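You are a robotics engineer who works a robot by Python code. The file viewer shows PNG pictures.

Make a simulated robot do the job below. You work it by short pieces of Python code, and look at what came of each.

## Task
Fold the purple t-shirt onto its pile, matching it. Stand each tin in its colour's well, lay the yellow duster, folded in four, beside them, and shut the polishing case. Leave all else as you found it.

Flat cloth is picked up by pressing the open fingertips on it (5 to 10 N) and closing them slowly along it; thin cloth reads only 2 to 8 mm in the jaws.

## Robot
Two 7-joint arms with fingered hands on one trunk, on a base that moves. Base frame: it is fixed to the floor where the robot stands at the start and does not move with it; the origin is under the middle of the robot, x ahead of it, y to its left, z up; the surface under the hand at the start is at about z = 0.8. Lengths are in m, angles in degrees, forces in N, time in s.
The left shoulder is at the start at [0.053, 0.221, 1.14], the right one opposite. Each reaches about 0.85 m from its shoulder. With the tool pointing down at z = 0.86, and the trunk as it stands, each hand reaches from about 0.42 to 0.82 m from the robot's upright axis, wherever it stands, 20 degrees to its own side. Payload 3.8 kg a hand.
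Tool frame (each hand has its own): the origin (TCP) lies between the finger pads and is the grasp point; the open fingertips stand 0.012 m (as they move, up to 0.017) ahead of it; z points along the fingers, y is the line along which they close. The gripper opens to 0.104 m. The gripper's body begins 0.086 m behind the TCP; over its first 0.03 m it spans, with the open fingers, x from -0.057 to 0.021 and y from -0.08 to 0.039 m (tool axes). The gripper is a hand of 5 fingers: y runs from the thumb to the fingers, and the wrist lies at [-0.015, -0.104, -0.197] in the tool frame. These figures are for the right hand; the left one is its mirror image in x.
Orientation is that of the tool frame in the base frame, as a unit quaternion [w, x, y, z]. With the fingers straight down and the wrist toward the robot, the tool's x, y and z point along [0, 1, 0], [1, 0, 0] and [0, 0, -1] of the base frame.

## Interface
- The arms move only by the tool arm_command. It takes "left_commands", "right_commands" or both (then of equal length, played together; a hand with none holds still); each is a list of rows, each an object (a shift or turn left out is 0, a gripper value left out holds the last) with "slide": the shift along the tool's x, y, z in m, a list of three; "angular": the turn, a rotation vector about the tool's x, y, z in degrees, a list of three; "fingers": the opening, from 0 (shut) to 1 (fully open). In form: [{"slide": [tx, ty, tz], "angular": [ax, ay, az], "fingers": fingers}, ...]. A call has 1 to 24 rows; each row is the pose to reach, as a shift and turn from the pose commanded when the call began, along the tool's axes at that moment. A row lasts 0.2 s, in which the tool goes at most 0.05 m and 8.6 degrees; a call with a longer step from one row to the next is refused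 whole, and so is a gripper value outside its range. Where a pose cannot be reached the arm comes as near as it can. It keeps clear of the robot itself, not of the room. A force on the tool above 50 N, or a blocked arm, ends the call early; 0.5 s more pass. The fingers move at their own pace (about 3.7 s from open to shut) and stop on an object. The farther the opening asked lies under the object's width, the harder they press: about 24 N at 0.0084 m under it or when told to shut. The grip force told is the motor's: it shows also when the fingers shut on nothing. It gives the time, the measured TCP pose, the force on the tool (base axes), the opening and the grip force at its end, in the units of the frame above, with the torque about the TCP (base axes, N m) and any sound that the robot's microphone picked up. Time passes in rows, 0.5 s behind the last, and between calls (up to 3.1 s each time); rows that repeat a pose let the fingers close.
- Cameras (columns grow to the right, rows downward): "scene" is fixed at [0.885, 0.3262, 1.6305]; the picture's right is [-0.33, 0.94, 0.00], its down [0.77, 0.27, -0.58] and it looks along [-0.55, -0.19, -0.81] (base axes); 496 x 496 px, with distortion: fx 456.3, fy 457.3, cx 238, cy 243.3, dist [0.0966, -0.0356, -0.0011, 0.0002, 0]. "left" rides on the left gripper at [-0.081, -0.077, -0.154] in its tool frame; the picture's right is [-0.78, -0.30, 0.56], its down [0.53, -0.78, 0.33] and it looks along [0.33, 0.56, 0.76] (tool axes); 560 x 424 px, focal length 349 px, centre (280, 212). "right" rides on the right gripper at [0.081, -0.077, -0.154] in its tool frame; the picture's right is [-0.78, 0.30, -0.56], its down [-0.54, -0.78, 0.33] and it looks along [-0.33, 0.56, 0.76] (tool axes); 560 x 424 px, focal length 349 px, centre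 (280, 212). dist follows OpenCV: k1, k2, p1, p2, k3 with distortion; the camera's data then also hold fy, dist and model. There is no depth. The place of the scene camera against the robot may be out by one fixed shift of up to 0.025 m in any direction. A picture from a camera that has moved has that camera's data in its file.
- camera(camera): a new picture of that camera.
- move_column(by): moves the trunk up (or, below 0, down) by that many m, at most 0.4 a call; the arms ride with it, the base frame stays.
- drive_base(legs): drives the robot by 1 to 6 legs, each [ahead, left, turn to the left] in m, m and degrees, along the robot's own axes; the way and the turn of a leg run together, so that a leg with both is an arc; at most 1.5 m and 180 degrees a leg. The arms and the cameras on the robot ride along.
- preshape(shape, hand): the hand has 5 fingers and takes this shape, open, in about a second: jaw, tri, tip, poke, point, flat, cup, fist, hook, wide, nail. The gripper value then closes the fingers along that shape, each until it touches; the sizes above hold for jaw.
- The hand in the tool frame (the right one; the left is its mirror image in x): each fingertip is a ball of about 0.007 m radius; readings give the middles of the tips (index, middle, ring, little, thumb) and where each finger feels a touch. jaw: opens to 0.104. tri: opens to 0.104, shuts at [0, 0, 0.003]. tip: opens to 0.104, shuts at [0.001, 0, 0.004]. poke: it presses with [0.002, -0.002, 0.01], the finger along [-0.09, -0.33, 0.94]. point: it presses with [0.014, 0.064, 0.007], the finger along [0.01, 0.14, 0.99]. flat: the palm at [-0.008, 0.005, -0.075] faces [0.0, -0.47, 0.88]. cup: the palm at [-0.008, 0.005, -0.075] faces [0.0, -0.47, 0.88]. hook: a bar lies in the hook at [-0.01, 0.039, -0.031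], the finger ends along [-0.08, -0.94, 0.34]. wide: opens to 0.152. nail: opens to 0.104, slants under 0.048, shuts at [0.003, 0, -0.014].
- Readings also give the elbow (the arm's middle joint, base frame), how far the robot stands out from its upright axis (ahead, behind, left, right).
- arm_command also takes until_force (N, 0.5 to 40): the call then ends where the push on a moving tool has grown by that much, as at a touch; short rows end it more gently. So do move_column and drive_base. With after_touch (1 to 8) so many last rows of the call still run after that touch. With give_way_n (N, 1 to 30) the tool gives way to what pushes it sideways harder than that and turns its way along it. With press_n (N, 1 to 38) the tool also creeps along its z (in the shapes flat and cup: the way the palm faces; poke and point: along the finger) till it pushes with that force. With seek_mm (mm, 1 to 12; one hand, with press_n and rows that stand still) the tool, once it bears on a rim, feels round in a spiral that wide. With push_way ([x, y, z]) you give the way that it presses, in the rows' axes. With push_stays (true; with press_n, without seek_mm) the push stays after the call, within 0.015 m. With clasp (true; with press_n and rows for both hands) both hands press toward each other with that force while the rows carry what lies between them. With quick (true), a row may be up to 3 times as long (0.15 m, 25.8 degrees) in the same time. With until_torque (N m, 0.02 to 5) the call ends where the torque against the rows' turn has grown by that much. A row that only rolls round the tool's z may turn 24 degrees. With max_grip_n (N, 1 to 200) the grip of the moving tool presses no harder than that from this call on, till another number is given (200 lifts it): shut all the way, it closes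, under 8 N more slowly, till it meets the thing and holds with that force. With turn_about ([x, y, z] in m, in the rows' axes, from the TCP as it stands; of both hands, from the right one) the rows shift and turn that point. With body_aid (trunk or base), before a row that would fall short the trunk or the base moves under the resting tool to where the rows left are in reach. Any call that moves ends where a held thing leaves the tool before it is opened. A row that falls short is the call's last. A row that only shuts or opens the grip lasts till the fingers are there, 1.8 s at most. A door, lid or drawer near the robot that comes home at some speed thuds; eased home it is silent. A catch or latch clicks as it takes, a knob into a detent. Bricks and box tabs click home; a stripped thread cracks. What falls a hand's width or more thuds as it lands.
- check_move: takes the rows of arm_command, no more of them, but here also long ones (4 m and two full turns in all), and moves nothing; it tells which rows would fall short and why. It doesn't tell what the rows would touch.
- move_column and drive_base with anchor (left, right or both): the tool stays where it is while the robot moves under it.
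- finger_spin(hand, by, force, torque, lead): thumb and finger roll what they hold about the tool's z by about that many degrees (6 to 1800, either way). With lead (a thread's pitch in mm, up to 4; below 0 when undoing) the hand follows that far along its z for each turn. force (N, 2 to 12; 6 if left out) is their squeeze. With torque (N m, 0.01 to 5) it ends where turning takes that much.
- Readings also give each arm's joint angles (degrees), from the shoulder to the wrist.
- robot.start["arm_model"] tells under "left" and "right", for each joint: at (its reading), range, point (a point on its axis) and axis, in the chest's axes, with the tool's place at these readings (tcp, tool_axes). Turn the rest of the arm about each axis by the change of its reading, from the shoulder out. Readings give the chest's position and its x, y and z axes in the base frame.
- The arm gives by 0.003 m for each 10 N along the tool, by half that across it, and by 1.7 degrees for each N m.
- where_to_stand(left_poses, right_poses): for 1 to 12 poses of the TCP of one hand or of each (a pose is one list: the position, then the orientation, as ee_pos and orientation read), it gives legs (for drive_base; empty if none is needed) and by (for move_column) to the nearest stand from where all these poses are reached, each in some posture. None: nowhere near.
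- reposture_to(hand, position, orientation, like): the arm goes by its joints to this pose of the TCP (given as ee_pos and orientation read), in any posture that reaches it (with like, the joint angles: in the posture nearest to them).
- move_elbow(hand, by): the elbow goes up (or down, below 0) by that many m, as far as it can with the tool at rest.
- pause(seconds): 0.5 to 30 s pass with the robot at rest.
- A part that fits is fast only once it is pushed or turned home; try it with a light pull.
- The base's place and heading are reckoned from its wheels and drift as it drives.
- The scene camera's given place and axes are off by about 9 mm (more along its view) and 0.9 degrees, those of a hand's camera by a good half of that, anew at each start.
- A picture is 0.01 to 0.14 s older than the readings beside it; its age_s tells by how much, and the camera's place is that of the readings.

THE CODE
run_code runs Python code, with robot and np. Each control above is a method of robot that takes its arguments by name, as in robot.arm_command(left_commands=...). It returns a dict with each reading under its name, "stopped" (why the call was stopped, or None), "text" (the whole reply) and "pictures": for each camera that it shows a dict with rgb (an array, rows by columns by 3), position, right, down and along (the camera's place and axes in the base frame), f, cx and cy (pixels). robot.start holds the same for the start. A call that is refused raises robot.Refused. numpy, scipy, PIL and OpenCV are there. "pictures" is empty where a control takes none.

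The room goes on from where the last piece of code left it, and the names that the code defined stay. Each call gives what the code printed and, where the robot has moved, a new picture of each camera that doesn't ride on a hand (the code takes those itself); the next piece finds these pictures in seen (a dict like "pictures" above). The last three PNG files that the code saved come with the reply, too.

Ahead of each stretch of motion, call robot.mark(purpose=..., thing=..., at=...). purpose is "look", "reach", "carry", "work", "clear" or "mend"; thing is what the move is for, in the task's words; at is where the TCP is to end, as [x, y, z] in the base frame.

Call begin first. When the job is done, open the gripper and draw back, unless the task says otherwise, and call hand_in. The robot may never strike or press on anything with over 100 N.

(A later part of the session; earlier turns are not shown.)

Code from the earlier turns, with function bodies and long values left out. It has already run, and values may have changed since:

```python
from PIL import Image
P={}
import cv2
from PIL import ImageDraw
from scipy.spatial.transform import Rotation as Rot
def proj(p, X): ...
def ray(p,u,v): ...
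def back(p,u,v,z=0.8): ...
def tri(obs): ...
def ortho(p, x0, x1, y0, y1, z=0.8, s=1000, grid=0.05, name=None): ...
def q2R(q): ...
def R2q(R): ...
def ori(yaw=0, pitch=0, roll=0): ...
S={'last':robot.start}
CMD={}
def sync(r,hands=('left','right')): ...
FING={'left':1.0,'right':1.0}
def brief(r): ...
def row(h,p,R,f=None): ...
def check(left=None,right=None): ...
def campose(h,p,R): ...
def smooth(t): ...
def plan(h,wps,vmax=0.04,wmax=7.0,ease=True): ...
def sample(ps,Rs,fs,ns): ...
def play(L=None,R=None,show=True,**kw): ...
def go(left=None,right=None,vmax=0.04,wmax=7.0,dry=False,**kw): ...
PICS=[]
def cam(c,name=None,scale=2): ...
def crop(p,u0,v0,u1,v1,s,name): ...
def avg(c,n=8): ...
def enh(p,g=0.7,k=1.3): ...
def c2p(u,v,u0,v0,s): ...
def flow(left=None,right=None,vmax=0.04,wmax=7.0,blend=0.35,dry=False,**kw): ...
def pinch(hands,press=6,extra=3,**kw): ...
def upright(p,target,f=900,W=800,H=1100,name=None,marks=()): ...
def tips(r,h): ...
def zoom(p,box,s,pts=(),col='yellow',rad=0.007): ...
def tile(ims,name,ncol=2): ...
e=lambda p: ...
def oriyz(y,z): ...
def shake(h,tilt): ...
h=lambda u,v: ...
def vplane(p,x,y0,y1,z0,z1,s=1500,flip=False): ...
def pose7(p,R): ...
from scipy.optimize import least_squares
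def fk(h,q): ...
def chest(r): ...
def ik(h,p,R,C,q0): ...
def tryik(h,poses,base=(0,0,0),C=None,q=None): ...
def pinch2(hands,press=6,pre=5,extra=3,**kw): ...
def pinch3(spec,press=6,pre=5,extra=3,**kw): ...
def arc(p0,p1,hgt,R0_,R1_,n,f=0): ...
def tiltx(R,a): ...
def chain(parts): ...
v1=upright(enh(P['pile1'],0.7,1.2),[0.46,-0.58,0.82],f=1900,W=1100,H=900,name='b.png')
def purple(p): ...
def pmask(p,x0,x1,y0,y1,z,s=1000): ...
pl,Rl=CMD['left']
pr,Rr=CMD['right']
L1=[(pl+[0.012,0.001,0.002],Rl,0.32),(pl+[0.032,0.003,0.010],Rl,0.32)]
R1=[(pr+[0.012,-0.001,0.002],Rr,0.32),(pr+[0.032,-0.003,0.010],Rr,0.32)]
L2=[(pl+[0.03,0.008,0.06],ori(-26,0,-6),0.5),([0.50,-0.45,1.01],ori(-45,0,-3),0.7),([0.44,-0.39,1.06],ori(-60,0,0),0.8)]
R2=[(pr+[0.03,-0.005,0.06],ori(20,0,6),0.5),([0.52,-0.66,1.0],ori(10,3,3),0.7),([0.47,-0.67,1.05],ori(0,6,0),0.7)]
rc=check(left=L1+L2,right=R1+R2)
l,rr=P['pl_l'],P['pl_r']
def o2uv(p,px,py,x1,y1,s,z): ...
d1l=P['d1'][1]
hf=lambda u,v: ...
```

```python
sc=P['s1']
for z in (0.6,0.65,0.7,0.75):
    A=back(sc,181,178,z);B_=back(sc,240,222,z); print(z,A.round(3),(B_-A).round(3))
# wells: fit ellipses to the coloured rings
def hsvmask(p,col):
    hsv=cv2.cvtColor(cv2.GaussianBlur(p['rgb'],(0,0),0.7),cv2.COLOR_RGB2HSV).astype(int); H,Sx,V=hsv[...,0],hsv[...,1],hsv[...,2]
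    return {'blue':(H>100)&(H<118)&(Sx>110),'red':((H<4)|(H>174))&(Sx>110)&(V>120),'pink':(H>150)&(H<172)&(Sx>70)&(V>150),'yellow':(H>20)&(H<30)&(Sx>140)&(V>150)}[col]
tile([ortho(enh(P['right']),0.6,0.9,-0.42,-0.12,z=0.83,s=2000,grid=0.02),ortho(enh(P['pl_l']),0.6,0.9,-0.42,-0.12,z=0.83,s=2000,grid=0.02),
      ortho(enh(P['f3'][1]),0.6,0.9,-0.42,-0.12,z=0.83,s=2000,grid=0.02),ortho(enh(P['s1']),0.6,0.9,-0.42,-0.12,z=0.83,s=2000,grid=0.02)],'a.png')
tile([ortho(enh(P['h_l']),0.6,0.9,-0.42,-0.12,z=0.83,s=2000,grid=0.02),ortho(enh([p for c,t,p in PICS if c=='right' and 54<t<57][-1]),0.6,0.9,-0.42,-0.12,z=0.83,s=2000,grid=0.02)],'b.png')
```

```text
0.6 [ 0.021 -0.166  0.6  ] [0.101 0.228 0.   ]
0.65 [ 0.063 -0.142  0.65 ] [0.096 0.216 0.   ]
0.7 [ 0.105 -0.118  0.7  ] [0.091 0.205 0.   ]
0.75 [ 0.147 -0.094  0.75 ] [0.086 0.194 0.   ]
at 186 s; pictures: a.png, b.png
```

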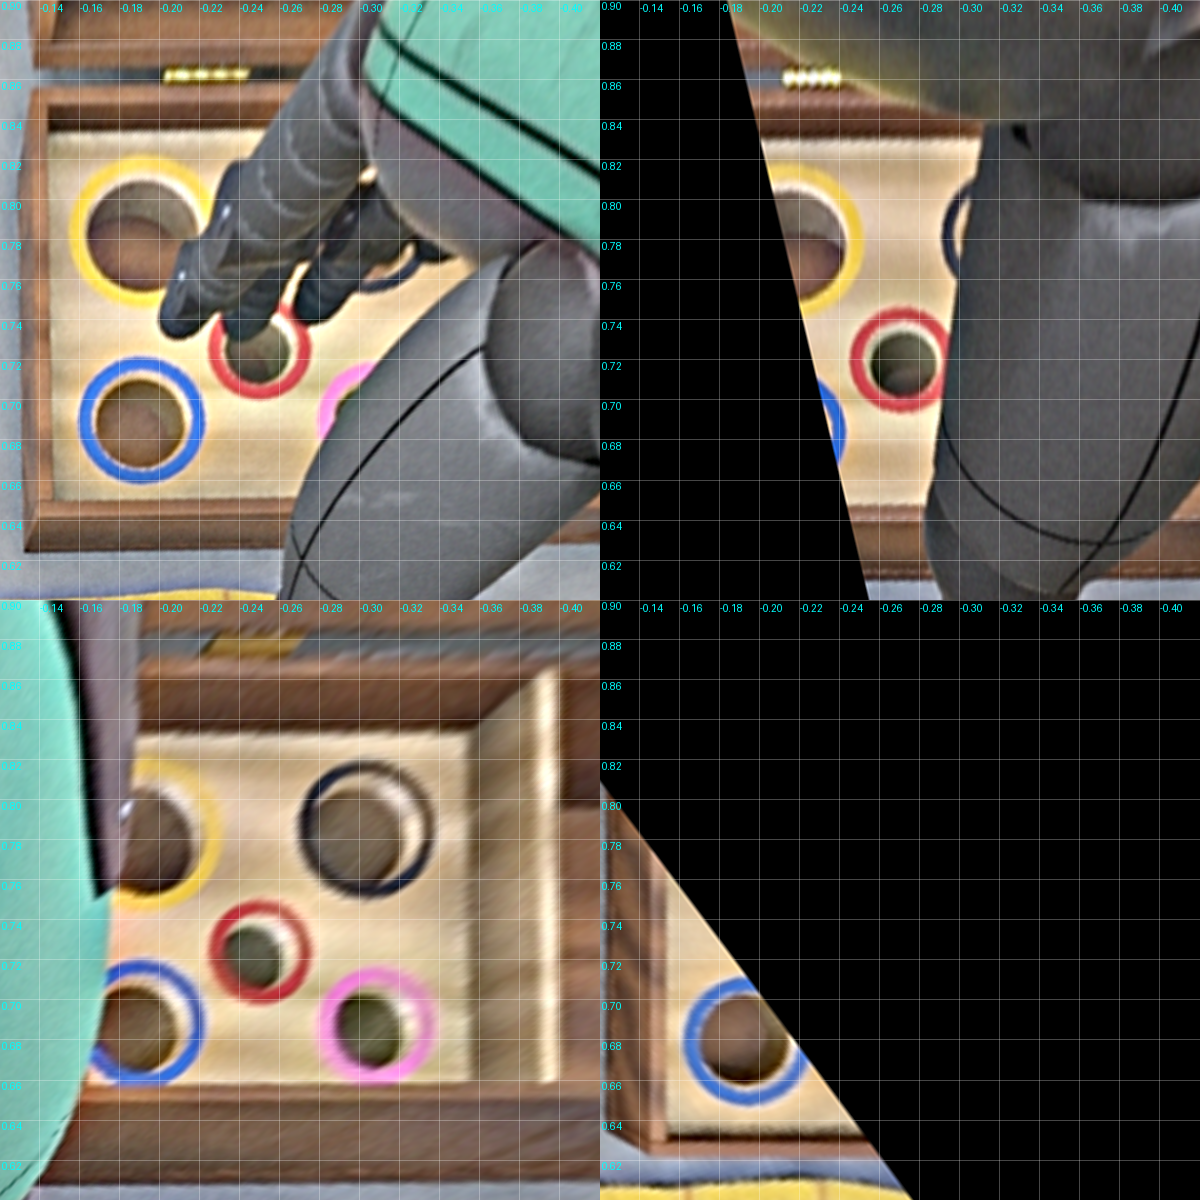

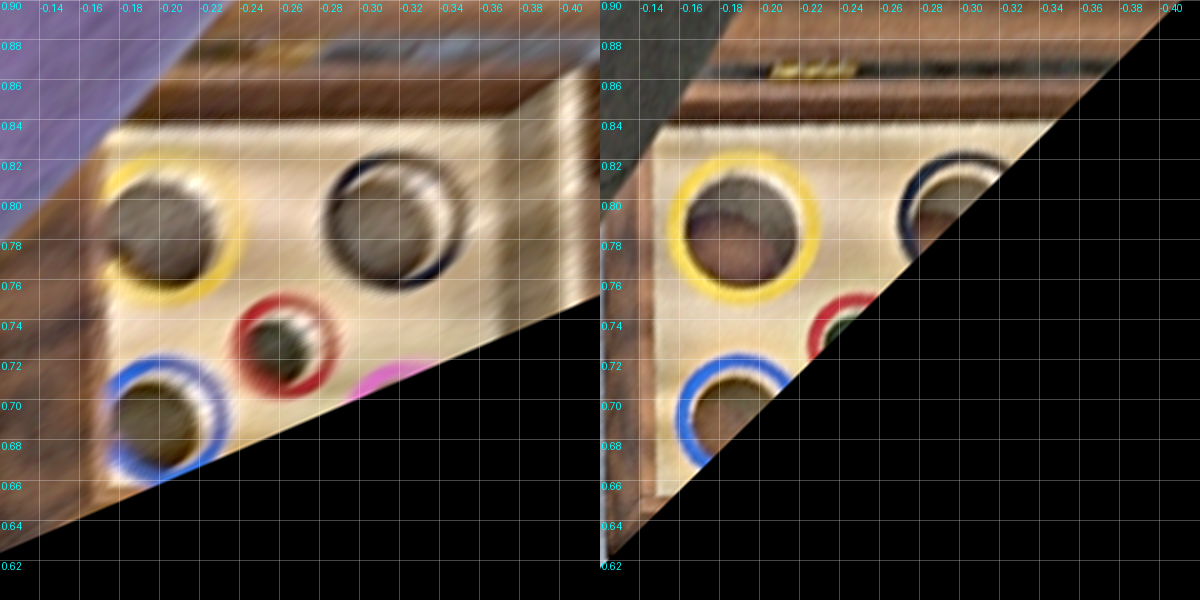

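```python
WELL={'blue':(0.689,-0.191),'yellow':(0.784,-0.193),'red':(0.725,-0.250),'pink':(0.687,-0.309),'black':(0.786,-0.303)}
TIN={'yellow':(0.535,0.494,0.027,0.045),'black':(0.41,0.40,0.024,0.05),'pink':(0.372,0.098,0.0185,0.055),'blue':(0.458,0.005,0.0215,0.057),'red':(0.47,-0.074,0.0155,0.05)}
B=(0.12,-0.15,-8)
w=lambda c,z:[*WELL[c],z]; t_=lambda c,z:[*TIN[c][:2],z]
tryik('left',[([0.55,0.1,1.0],ori(-10)),(t_('yellow',0.835),ori(30)),([0.65,0.1,0.95],ori(0)),(w('yellow',0.845),ori(-25)),([0.6,0.1,0.95],ori(0)),(t_('black',0.84),ori(30)),([0.6,0.1,0.95],ori(0)),(w('black',0.845),ori(-35)),([0.5,0.05,0.95],ori(-60)),(t_('pink',0.845),ori(-90)),(w('pink',0.85),ori(-35))],B)
tryik('right',[([0.55,-0.3,1.0],ori(20)),(t_('red',0.84),ori(50)),(w('red',0.845),ori(15)),(t_('blue',0.845),ori(60)),(w('blue',0.85),ori(20)),(t_('pink',0.845),ori(80)),(w('pink',0.85),ori(10))],B)
```

```text
left [0.55 0.1  1.  ] err mm 0 deg 0 [102. 101. -81. 142.  76. -70.  41.] elbow [0.21 0.36 1.14] wrist [0.45 0.13 1.2 ]
left [0.535 0.494 0.835] err mm 0 deg 0 [  96.  115. -107.   94.   74.  -37.   26.] elbow [0.14 0.35 1.14] wrist [0.44 0.45 1.03]
left [0.65 0.1  0.95] err mm 0 deg 0 [107.  83. -98. 124.  62. -66.  54.] elbow [0.3  0.34 1.15] wrist [0.55 0.12 1.15]
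left [ 0.784 -0.193  0.845] err mm 0 deg 0 [ 92.  23. -97.  71.  63. -49.  42.] elbow [0.49 0.11 1.11] wrist [ 0.7  -0.14  1.04]
left [0.6  0.1  0.95] err mm 0 deg 0 [ 99.  91. -90. 134.  61. -68.  57.] elbow [0.27 0.35 1.14] wrist [0.5  0.12 1.15]
left [0.41 0.4  0.84] err mm 0 deg 0 [  90.  143. -107.  127.   59.  -35.   37.] elbow [0.02 0.29 1.17] wrist [0.31 0.36 1.04]
left [0.6  0.1  0.95] err mm 0 deg 0 [103.  91. -94. 134.  61. -68.  56.] elbow [0.27 0.35 1.14] wrist [0.5  0.12 1.15]
left [ 0.786 -0.303  0.845] err mm 0 deg 0 [ 88.   2. -91.  46.  69. -47.  23.] elbow [0.49 0.01 1.09] wrist [ 0.71 -0.23  1.04]
left [0.5  0.05 0.95] err mm 0 deg 0 [ 97. 103. -88. 140. 102. -55. -19.] elbow [0.21 0.36 1.14] wrist [0.46 0.15 1.15]
left [0.372 0.098 0.845] err mm 6 deg 1 [  87.  120. -105.  142.  113.  -56.  -77.] elbow [0.12 0.34 1.16] wrist [0.39 0.21 1.04]
left [ 0.687 -0.309  0.85 ] err mm 0 deg 0 [ 85.  14. -88.  80.  51. -58.  47.] elbow [0.49 0.07 1.08] wrist [ 0.61 -0.24  1.05]
right [ 0.55 -0.3   1.  ] err mm 0 deg 0 [109.  58. -91. 129.  73. -67.  48.] elbow [ 0.28 -0.63  1.17] wrist [ 0.46 -0.35  1.2 ]
right [ 0.47  -0.074  0.84 ] err mm 0 deg 0 [  89.   21. -101.  121.   45.  -57.   55.] elbow [ 0.41 -0.49  1.09] wrist [ 0.41 -0.16  1.04]
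right [ 0.725 -0.25   0.845] err mm 0 deg 0 [ 90.  27. -95.  83.  58. -51.  45.] elbow [ 0.4  -0.52  1.1 ] wrist [ 0.63 -0.29  1.04]
right [0.458 0.005 0.845] err mm 0 deg 0 [ 89.   7. -99. 110.  51. -55.  46.] elbow [ 0.43 -0.42  1.09] wrist [ 0.42 -0.09  1.04]
right [ 0.689 -0.191  0.85 ] err mm 0 deg 0 [ 90.  24. -95.  90.  55. -54.  50.] elbow [ 0.4 -0.5  1.1] wrist [ 0.6  -0.24  1.05]
right [0.372 0.098 0.845] err mm 0 deg 0 [  87.  -11. -100.  101.   59.  -51.   33.] elbow [ 0.43 -0.33  1.08] wrist [ 0.37 -0.01  1.04]
right [ 0.687 -0.309  0.85 ] err mm 0 deg 0 [ 91.  40. -96.  97.  54. -54.  52.] elbow [ 0.36 -0.57  1.11] wrist [ 0.59 -0.34  1.05]
at 186 s; pictures: none, as the robot has not moved
```

```python
robot.mark(purpose='reach',thing='tins (step to a stand that reaches the tins and the case)',at=[0.58,-0.28,1.06])
x,y,th=S['last']['robot x, y, heading']; d=Rot.from_euler('z',-(th+(-8-th)/2),degrees=True).apply([0.12-x,-0.14-y,0])
r=robot.drive_base(legs=[[float(d[0]),float(d[1]),float(-8-th)]]); sync(r)
print(r['robot x, y, heading'],r['chest position'],r['stands out'],r['stopped'])
r=robot.preshape(shape='tri',hand='left'); r=robot.preshape(shape='tri',hand='right'); sync(r); brief(r); FING.update(left=1.0,right=1.0)
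print(r['left_fingertips'],r['right_fingertips'])
s=avg('scene',4); l=avg('left',6); rr=avg('right',6); P['A']=(s,l,rr)
Image.fromarray(enh(l)['rgb']).resize((1120,848),Image.LANCZOS).save('a.png'); Image.fromarray(enh(rr)['rgb']).resize((1120,848),Image.LANCZOS).save('b.png')
```

```text
[0.1216, -0.1398, -7.7] [0.1342, -0.1399, 1.1473] [0.64, 0.37, 0.38, 0.56] None
t 189.4 stopped None
  left [0.5779, -0.2794, 1.0611] y [ 0.6 -0.8 -0. ] z [-0.  0. -1.] F [0.0, 0.0, 0.5] w 0.0963 g 0.1 J [103.7, 24.3, -76.3, 103.2, 77.2, -73.9, 35.9]
  right [0.6425, -0.5534, 1.0502] y [0.99 0.12 0.1 ] z [ 0.1   0.02 -0.99] F [0.4, -0.1, -0.3] w 0.0949 g 0.1 J [110.3, 74.8, -88.6, 99.1, 87.5, -59.9, 11.4]
[[-0.008, 0.0577, 0.0035], [0.0094, 0.0579, 0.0037], [0.025, -0.0078, -0.0537], [0.036, -0.0089, -0.061], [0.0, -0.0606, 0.0015]] [[0.0079, 0.057, 0.0031], [-0.0093, 0.0591, 0.0043], [-0.0253, -0.0069, -0.0502], [-0.0367, -0.0086, -0.0565], [0.0005, -0.0589, 0.0019]]
at 190 s; pictures: scene, a.png, b.png
```

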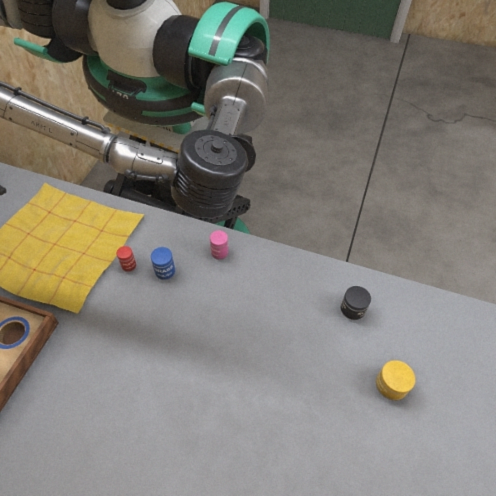

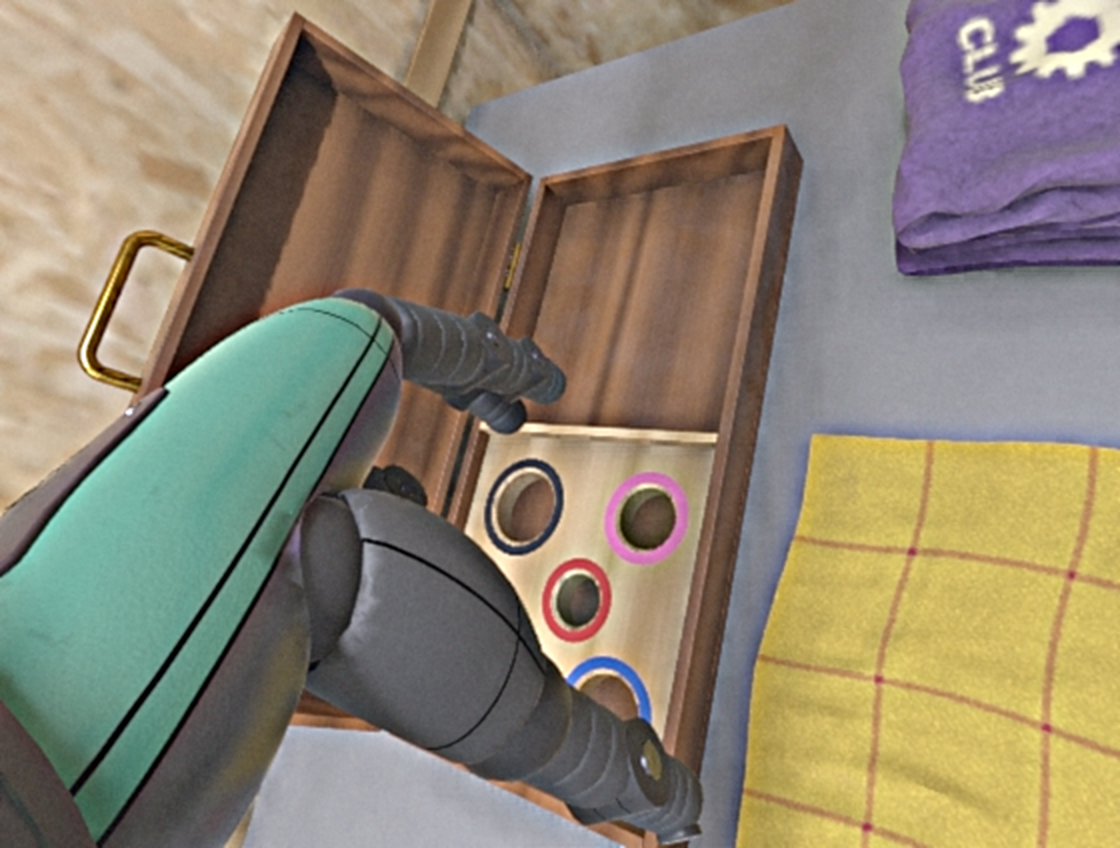

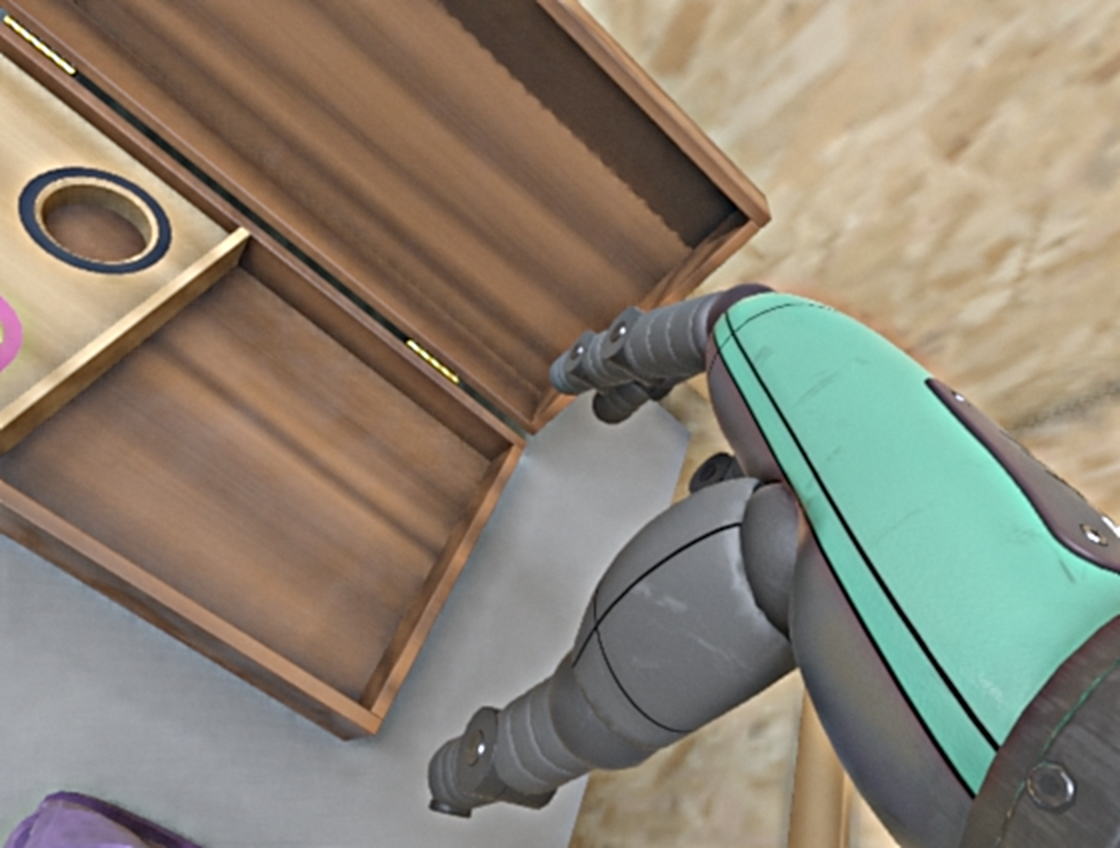

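```python
from scipy.ndimage import map_coordinates, gaussian_filter
def patch(p,c,half=0.06,s=2000,z=None):
    z=c[2] if z is None else z; n=int(2*half*s); g=(np.arange(n)+.5)/s-half
    XX,YY=np.meshgrid(c[0]-g,c[1]-g,indexing='ij'); uv=proj(p,np.stack([XX,YY,np.full_like(XX,z)],-1)).astype(np.float32)
    H,W=p['rgb'].shape[:2]; ok=(uv[...,0]>1)&(uv[...,0]<W-2)&(uv[...,1]>1)&(uv[...,1]<H-2)
    return cv2.remap(p['rgb'],uv[...,0],uv[...,1],cv2.INTER_CUBIC),ok,XX,YY
def chroma(im,col):
    x=im.astype(float)+4; R,G,B=x[...,0],x[...,1],x[...,2]; T=R+G+B
    return {'blue':(B-R)/T,'red':(R-G)/T,'pink':(R+B-2*G)/T*0.8,'yellow':(R+G-2*B)/T*0.6,'black':-np.log(T)*0.3}[col]
def findcircle(p,c,rad,col,search=0.022,s=2000):
    half=rad*1.15+search+0.006; im,ok,XX,YY=patch(p,c,half,s); f=gaussian_filter(chroma(im,col),1.5); n=f.shape[0]
    if ok.mean()<0.3: return None
    gy,gx=np.gradient(f); ok=cv2.erode(ok.astype(np.uint8),np.ones((9,9))); gx*=ok; gy*=ok
    a=np.linspace(0,2*np.pi,72,endpoint=False); best=None; m=int(search*s)
    o=np.arange(-m,m+1,2.0); CI,CJ=np.meshgrid(n/2+o,n/2+o,indexing='ij')
    for k in np.arange(0.92,1.085,0.02):
        r_=rad*k*s; I=CI[...,None]+r_*np.sin(a); J=CJ[...,None]+r_*np.cos(a)
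        g=-(map_coordinates(gy,[I,J],order=1)*np.sin(a)+map_coordinates(gx,[I,J],order=1)*np.cos(a))
        sc_=np.clip(g,0,0.012).mean(-1); i=np.unravel_index(sc_.argmax(),sc_.shape)
        if best is None or sc_[i]>best[0]: best=(sc_[i],CI[i],CJ[i],r_)
    sc_,ci,cj,r_=best
    for it in range(3):
        t=np.arange(-6,6.1,0.5); I=ci+(r_+t[:,None])*np.sin(a); J=cj+(r_+t[:,None])*np.cos(a)
        g=-(map_coordinates(gy,[I,J],order=1)*np.sin(a)+map_coordinates(gx,[I,J],order=1)*np.cos(a))
        k=g.argmax(0); gm=g.max(0); good=(gm>0.35*np.percentile(gm,80))&(k>0)&(k<len(t)-1)&(gm>0.002)
        if good.sum()<15: return None
        pi=I[k,np.arange(72)][good]; pj=J[k,np.arange(72)][good]
        so=least_squares(lambda q:np.hypot(pi-q[0],pj-q[1])-q[2],[ci,cj,r_],loss='cauchy',f_scale=0.7); ci,cj,r_=so.x
    inl=(abs(so.fun)<1.5).sum()/72
    X=np.array([c[0]-((ci+.5)/s-half),c[1]-((cj+.5)/s-half),c[2]])
    I=Image.fromarray(im); ImageDraw.Draw(I).ellipse([cj-r_,ci-r_,cj+r_,ci+r_],outline='lime')
    return dict(X=X,r=r_/s,inl=inl,img=I,uv=proj(p,X))
RING={'blue':0.032,'yellow':0.0375,'red':0.026,'pink':0.0295,'black':0.0345}
ALL=[('scene',0,P['s1']),('right',0,P['right']),('left',0,P['left'])]+[x for x in PICS if x[0]!='scene']
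seenk=set(); U=[]
for c,t,p in ALL:
    k=(c,tuple(np.round(p['position'],3)))
    if k not in seenk: seenk.add(k); U.append((c,t,p))
def stand(t): return 0 if t<45 else 1 if t<162 else 2 if t<187 else 3
OBS=[]; ims=[]
for i,(c,t,p) in enumerate(U):
    for col in RING:
        for kind,cen,rad in(('well',[*WELL[col],0.83],RING[col]),('tin',[*TIN[col][:2],0.8+TIN[col][3]],TIN[col][2])):
            u,v=proj(p,cen); H,W=p['rgb'].shape[:2]
            if not(0<u<W and 0<v<H): continue
            d=np.array(cen)-p['position']
            if -d[2]/np.linalg.norm(d)<0.3: continue
            f=findcircle(p,cen,rad,col)
            if f and f['inl']>0.5:
                OBS.append((i,kind+'_'+col,f['uv'],f['r'],cen[2])); I=f['img'].resize((150,150)); ImageDraw.Draw(I).text((2,2),f'{len(OBS)-1} {c}{t} {f["inl"]:.2f}',fill='white'); ims.append(I)
                print(len(OBS)-1,c,t,kind,col,f['X'].round(4),round(f['r'],4),round(f['inl'],2))
tile(ims,'a.png',8)
```

```text
0 scene 0 well blue [ 0.6794 -0.1939  0.83  ] 0.0313 0.65
1 scene 0 tin blue [0.4494 0.006  0.857 ] 0.0229 0.65
2 scene 0 tin yellow [0.5309 0.4929 0.845 ] 0.0288 0.82
3 scene 0 tin red [ 0.4625 -0.072   0.85  ] 0.0168 0.68
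4 scene 0 tin pink [0.366  0.0981 0.855 ] 0.0207 0.78
5 scene 0 tin black [0.4056 0.399  0.85  ] 0.0257 0.71
6 right 0 well blue [ 0.6897 -0.1908  0.83  ] 0.0313 1.0
7 right 0 well yellow [ 0.7841 -0.1924  0.83  ] 0.0376 0.62
8 right 0 well red [ 0.7259 -0.2498  0.83  ] 0.0254 0.75
9 right 0 tin red [ 0.4738 -0.0731  0.85  ] 0.0159 0.51
10 left 19.4 well red [ 0.7266 -0.2625  0.83  ] 0.0256 0.61
11 left 19.4 well black [ 0.7895 -0.3176  0.83  ] 0.0347 0.76
12 left 55.1 tin yellow [0.5341 0.4936 0.845 ] 0.0287 0.67
13 right 55.1 well yellow [ 0.7857 -0.1918  0.83  ] 0.0379 0.79
14 right 101.4 tin yellow [0.5295 0.496  0.845 ] 0.0271 0.54
15 right 101.4 tin black [0.406  0.3987 0.85  ] 0.0243 0.68
16 right 107.0 tin yellow [0.5295 0.4944 0.845 ] 0.027 0.6
17 right 113.9 tin yellow [0.529  0.4948 0.845 ] 0.0274 0.61
18 left 117.4 well blue [ 0.688  -0.1909  0.83  ] 0.0311 0.71
19 left 117.4 tin blue [4.587e-01 3.000e-04 8.570e-01] 0.0227 0.51
20 left 117.4 well red [ 0.7238 -0.2501  0.83  ] 0.0252 0.97
21 left 117.4 tin red [ 0.473  -0.0789  0.85  ] 0.0161 0.62
22 left 117.4 well pink [ 0.6866 -0.3082  0.83  ] 0.0294 0.71
23 left 117.4 tin pink [0.3701 0.0974 0.855 ] 0.0204 0.56
24 left 117.4 well black [ 0.7853 -0.3035  0.83  ] 0.0338 0.9
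25 left 122.7 tin blue [ 0.4604 -0.0038  0.857 ] 0.023 0.54
26 left 122.7 tin red [ 0.4741 -0.0822  0.85  ] 0.0161 0.62
27 left 122.7 tin pink [0.3698 0.0979 0.855 ] 0.0217 0.51
28 left 166.6 well blue [ 0.6858 -0.2131  0.83  ] 0.032 0.61
29 left 185.6 well red [ 0.7197 -0.2711  0.83  ] 0.0257 0.86
30 left 189.4 well red [ 0.724  -0.2715  0.83  ] 0.026 1.0
31 left 189.4 well pink [ 0.6863 -0.3305  0.83  ] 0.0297 1.0
32 left 189.4 well black [ 0.7861 -0.3262  0.83  ] 0.035 1.0
33 right 189.4 well black [ 0.7843 -0.3254  0.83  ] 0.0344 1.0
at 190 s; pictures: a.png
```

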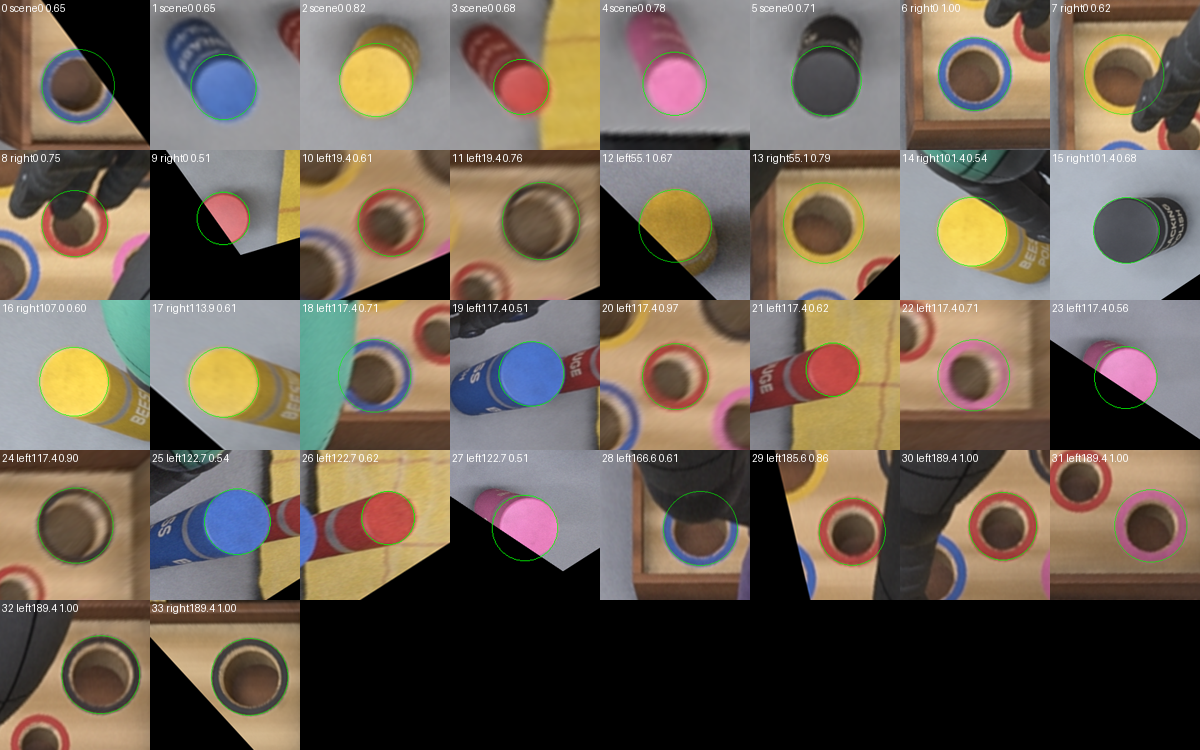

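```python
WELL={'blue':(0.688,-0.212),'yellow':(0.783,-0.214),'red':(0.724,-0.2715),'pink':(0.686,-0.3305),'black':(0.785,-0.326)}
TIN={'yellow':[0.535,0.477,0.0275,0.044],'black':[0.41,0.381,0.0245,0.049],'pink':[0.370,0.081,0.0195,0.057],'blue':[0.459,-0.013,0.022,0.06],'red':[0.472,-0.093,0.0158,0.053]}
Lw=[([0.64,-0.02,1.02],ori(-25),0.8),([0.62,0.28,0.98],ori(10),0.8),([0.535,0.477,0.905],ori(35),0.8)]
Rw=[([0.62,-0.43,1.03],ori(15,3),0.56),([0.55,-0.24,0.98],ori(30),0.56),([0.472,-0.093,0.91],ori(45),0.56)]
rc=check(left=Lw+[([0.535,0.477,0.84],ori(35))],right=Rw+[([0.472,-0.093,0.843],ori(45))])
def locate(p,col,kind='tin',cen=None,rad=None,search=0.02):
    cen=cen or([*TIN[col][:2],0.8+TIN[col][3]] if kind=='tin' else [*WELL[col],0.83]); rad=rad or(TIN[col][2] if kind=='tin' else RING[col])
    f=findcircle(p,cen,rad,col,search); print(kind,col,None if f is None else(f['X'].round(4),round(f['r'],4),round(f['inl'],2))); return f
if rc['text'].startswith('every row'):
    robot.mark(purpose='reach',thing='yellow tin (left hand) and red tin (right hand)',at=[0.535,0.477,0.84])
    r=flow(left=Lw,right=Rw,vmax=0.044)
    l=avg('left',4); rr=avg('right',4)
    fy=locate(l,'yellow'); fr=locate(rr,'red'); fb=locate(rr,'blue')
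    tile([Image.fromarray(enh(l)['rgb']),Image.fromarray(enh(rr)['rgb'])]+[f['img'] for f in(fy,fr) if f],'a.png')
    print(r['left_elbow'],r['right_elbow'],r['left_fingertips'],r['right_fingertips'])
```

```text
every row is in reach
left fingertips at the last pose, as now bent (base frame): [[0.586, 0.504, 0.836], [0.577, 0.518, 0.835], [0.513, 0.493, 0.894], [0.507, 0.502, 0.901], [0.485, 0.443, 0.837]]
right fingertips at the last pose, as now bent (base frame): [[0.506, -0.045, 0.84], [0.519, -0.057, 0.839], [0.484, -0.115, 0.898], [0.491, -0.125, 0.904], [0.429, -0.135, 0.842]]
t 196.4 stopped None
  left [0.5337, 0.4783, 0.9041] y [ 0.82  0.58 -0.  ] z [-0. -0. -1.] F [0.0, 0.0, 0.2] w 0.0817 g 0.0 J [89.1, 119.3, -91.4, 103.5, 71.0, -47.9, 36.9]
  right [0.4714, -0.0928, 0.9101] y [0.71 0.71 0.  ] z [ 0.  0. -1.] F [0.3, 0.0, 0.2] w 0.0571 g 0.2 J [99.9, 26.3, -97.5, 127.8, 55.7, -61.3, 58.4]
  left joints allow a turn about the tool's z of [130.0, -170.0]
  right joints allow a turn about the tool's z of [120.0, -210.0]
tin yellow (array([0.5467, 0.4867, 0.844 ]), np.float64(0.0291), np.float64(0.78))
tin red (array([ 0.4684, -0.0804,  0.853 ]), np.float64(0.0161), np.float64(0.71))
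tin blue (array([ 0.4561, -0.0033,  0.86  ]), np.float64(0.0215), np.float64(0.69))
[0.1239, 0.356, 1.1599] [0.4, -0.5039, 1.145] [[-0.0078, 0.0468, 0.0044], [0.0097, 0.0487, 0.0036], [0.0247, -0.0078, -0.0552], [0.0367, -0.0082, -0.062], [0.0001, -0.05, 0.0028]] [[0.0089, 0.0361, 0.0036], [-0.009, 0.035, 0.0037], [-0.0249, -0.0068, -0.0552], [-0.0357, -0.0079, -0.0626], [-0.0004, -0.0365, 0.0031]]
at 196 s; pictures: scene, a.png
```

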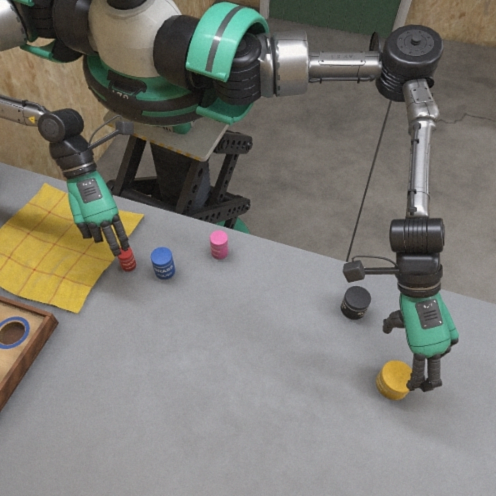

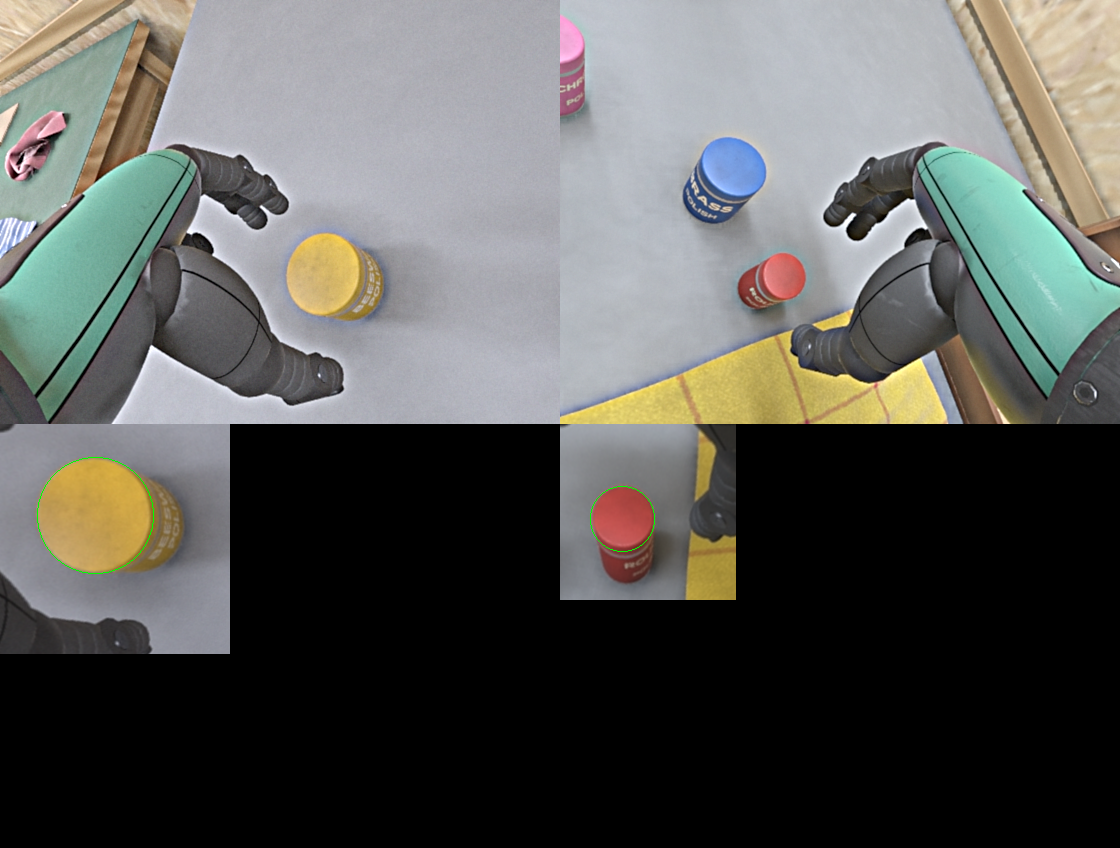

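```python
gy=np.array([0.547,0.488,0.840]); gr=np.array([0.469,-0.0805,0.843])
L,R=chain([(flow,[(gy+[0,0,0.03],ori(35),0.72),(gy,ori(35),0.72)],[(gr+[0,0,0.03],ori(45),0.5),(gr,ori(45),0.5)],dict(vmax=0.02))])
L+=[(gy,ori(35),0.0)]*7; R+=[(gr,ori(45),0.0)]*7
r=play(L,R,max_grip_n=18)
print(r['left_fingertips'],r['right_fingertips'])
l=avg('left',4); rr=avg('right',4); P['gy'],P['gr']=l,rr
tile([zoom(enh(l),(220,150,420,400),3,tips(r,'left')[[0,1,4]]),zoom(enh(rr),(140,150,340,400),3,tips(r,'right')[[0,1,4]])],'a.png')
```

```text
t 201.9 stopped None
  left [0.546, 0.4886, 0.8394] y [ 0.82  0.57 -0.  ] z [-0. -0. -1.] F [-0.2, 0.1, 0.3] w 0.0 g 3.2 J [86.6, 113.0, -99.9, 96.7, 67.2, -37.6, 41.6]
  right [0.4677, -0.0801, 0.8432] y [0.71 0.71 0.  ] z [ 0.  0. -1.] F [0.3, 0.1, 0.0] w 0.0217 g 12.3 J [92.6, 22.6, -104.0, 123.9, 43.4, -58.5, 62.5]
  left_mean force [-0.11, 0.03, 0.34]
  right_mean force [0.34, 0.11, 0.02]
  right_touch [[0.0041, 0.0095, 0.0023], [-0.0092, 0.014, 0.0037], None, None, [-0.0014, -0.0161, 0.0033]]
  left joints allow a turn about the tool's z of [10.0, -150.0]
  right joints allow a turn about the tool's z of [120.0, -210.0]
[[-0.0097, 0.0031, 0.0041], [0.0091, 0.0015, 0.0023], [0.025, -0.0058, -0.0617], [0.0359, -0.0065, -0.0665], [0.0002, -0.0063, 0.0013]] [[0.0081, 0.0113, 0.0031], [-0.0091, 0.0188, 0.004], [-0.0251, -0.0051, -0.0642], [-0.0376, -0.005, -0.0711], [0.0004, -0.021, 0.0032]]
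at 202 s; pictures: scene, a.png
```

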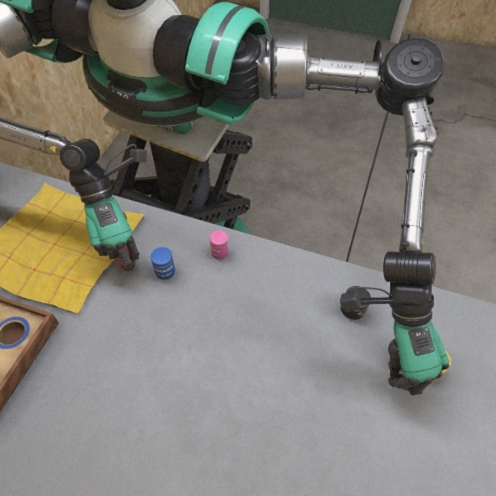

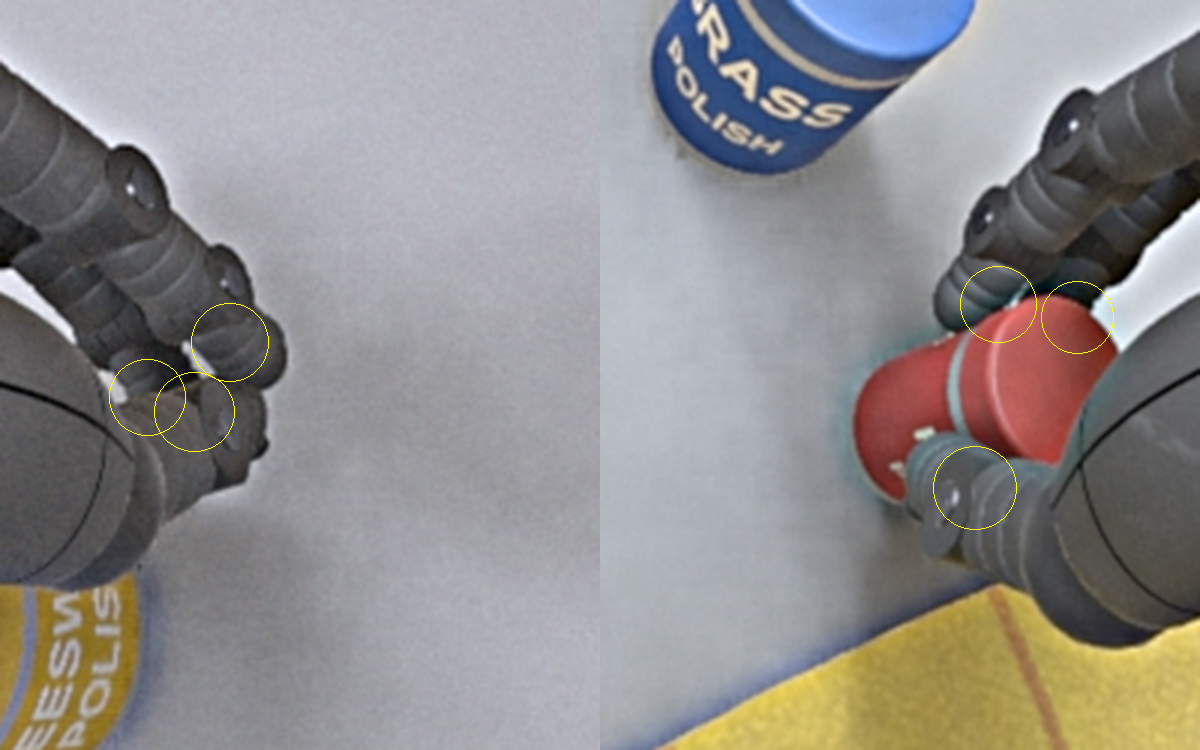

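```python
def drawcyl(p,c,rad,z0,z1,box,s,col='lime',axis=(0,0,1),I=None):
    if I is None: I=zoom(enh(p,0.7,0.8),box,s)
    D=ImageDraw.Draw(I); a=np.linspace(0,2*np.pi,60)
    for z in(z0,z1):
        uv=proj(p,np.stack([c[0]+rad*np.cos(a),c[1]+rad*np.sin(a),np.full_like(a,z)],1)); uv=(uv-np.array(box[:2])+.5)*s
        D.line([tuple(x) for x in uv],fill=col)
    return I
pre_l=[p for c,t,p in PICS if c=='left' and 196<t<197][-1]; pre_r=[p for c,t,p in PICS if c=='right' and 196<t<197][-1]
r=S['last']; pc=np.array(r['right_ee_pos'])+q2R(r['right_orientation']).apply([-0.0065,-0.0013,0]); print('red by touch',pc)
tile([drawcyl(pre_r,(0.469,-0.0805),0.0155,0.8,0.853,(160,230,270,330),6),drawcyl(P['gr'],pc,0.0155,0.8,0.853,(210,230,330,330),6),
      drawcyl(pre_l,(0.547,0.488),0.0275,0.8,0.844,(275,220,395,330),6),zoom(enh(P['gy']),(150,314,290,424),5)],'a.png')
s=avg('scene',4); tile([zoom(enh(P['s1']),(360,335,480,425),6),zoom(enh(s),(360,335,480,425),6),zoom(enh(P['s1']),(95,225,185,295),6),zoom(enh(s),(95,225,185,295),6)],'b.png')
```

```text
red by touch [ 0.47138443 -0.08561044  0.84319263]
at 202 s; pictures: a.png, b.png
```

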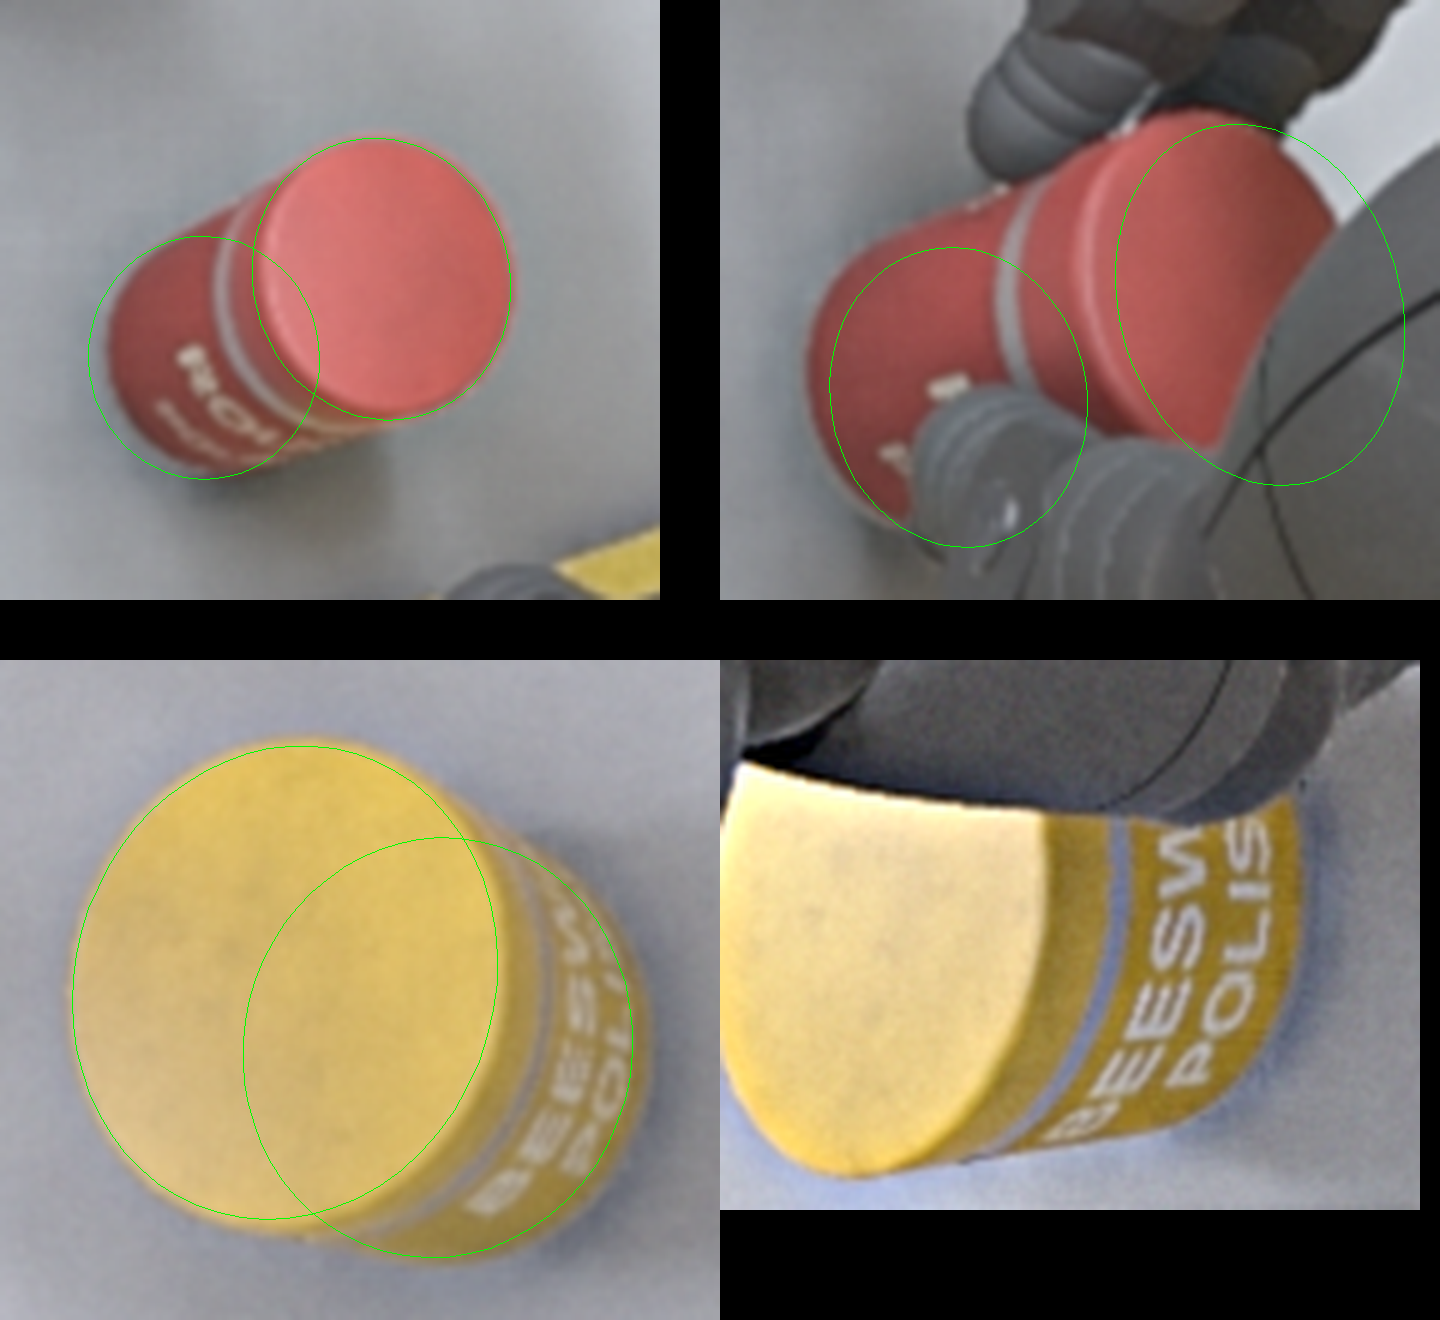

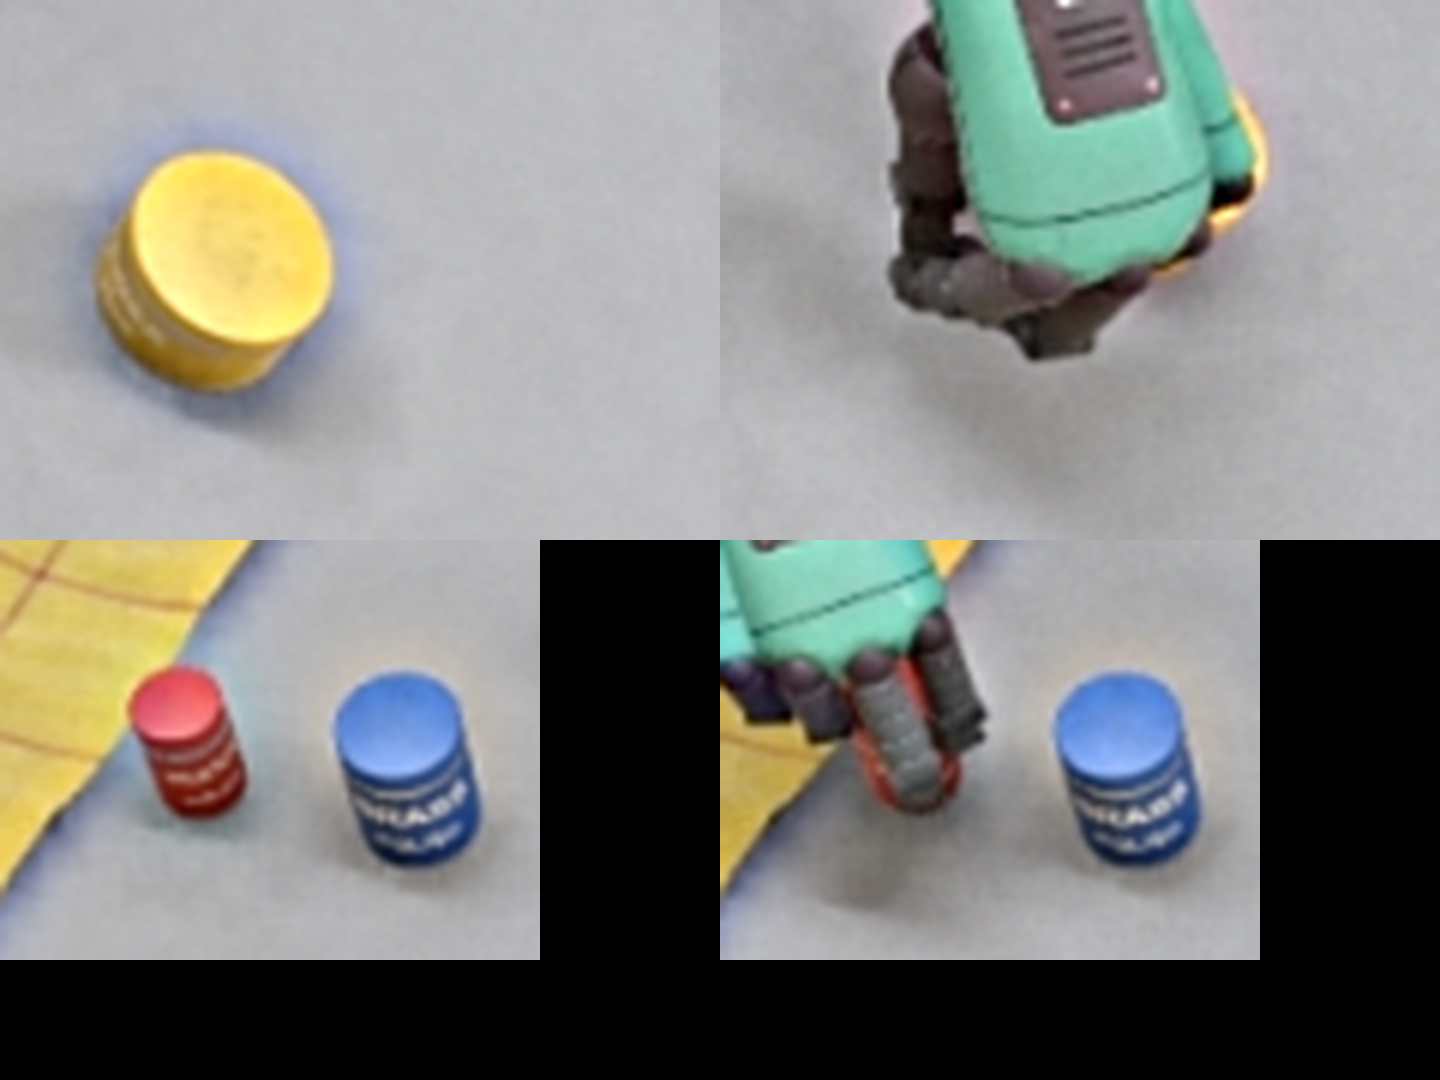

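```python
fy2=findcircle(P['gy'],[0.50,0.525,0.844],0.0283,'yellow',0.03); print(fy2['X'],fy2['r'],fy2['inl'])
Rl=q2R(r['left_orientation']); print('in tool',Rl.inv().apply(fy2['X']-np.array(r['left_ee_pos'])))
# the scene picture just after the pre-grasp move is not stored; use the present one
sN=s; P['gs']=s
# map from this stand's frame to the start frame, from tins seen by scene and hand cameras
tl=tips(r,'left'); tr=tips(r,'right')
tile([zoom(enh(sN,0.55,1),(370,340,460,410),8,tl[[0,1,4]]),zoom(enh(sN,0.55,1),(95,225,185,295),8,tr[[0,1,4]]),fy2['img']],'a.png')
print('left tips',tl.round(4)); print('right tips',tr.round(4))
```

```text
[0.4901308  0.54324246 0.844     ] 0.02881861420427496 0.3888888888888889
in tool [ 0.07681612 -0.01433895 -0.00469088]
left tips [[0.5541 0.4824 0.8353]
 [0.542  0.4969 0.8371]
 [0.527  0.5059 0.9011]
 [0.5202 0.5145 0.9059]
 [0.5407 0.4851 0.8381]]
right tips [[ 0.4699 -0.0664  0.8401]
 [ 0.4874 -0.0732  0.8392]
 [ 0.4818 -0.1016  0.9074]
 [ 0.4907 -0.1103  0.9143]
 [ 0.4526 -0.0947  0.84  ]]
at 202 s; pictures: a.png
```

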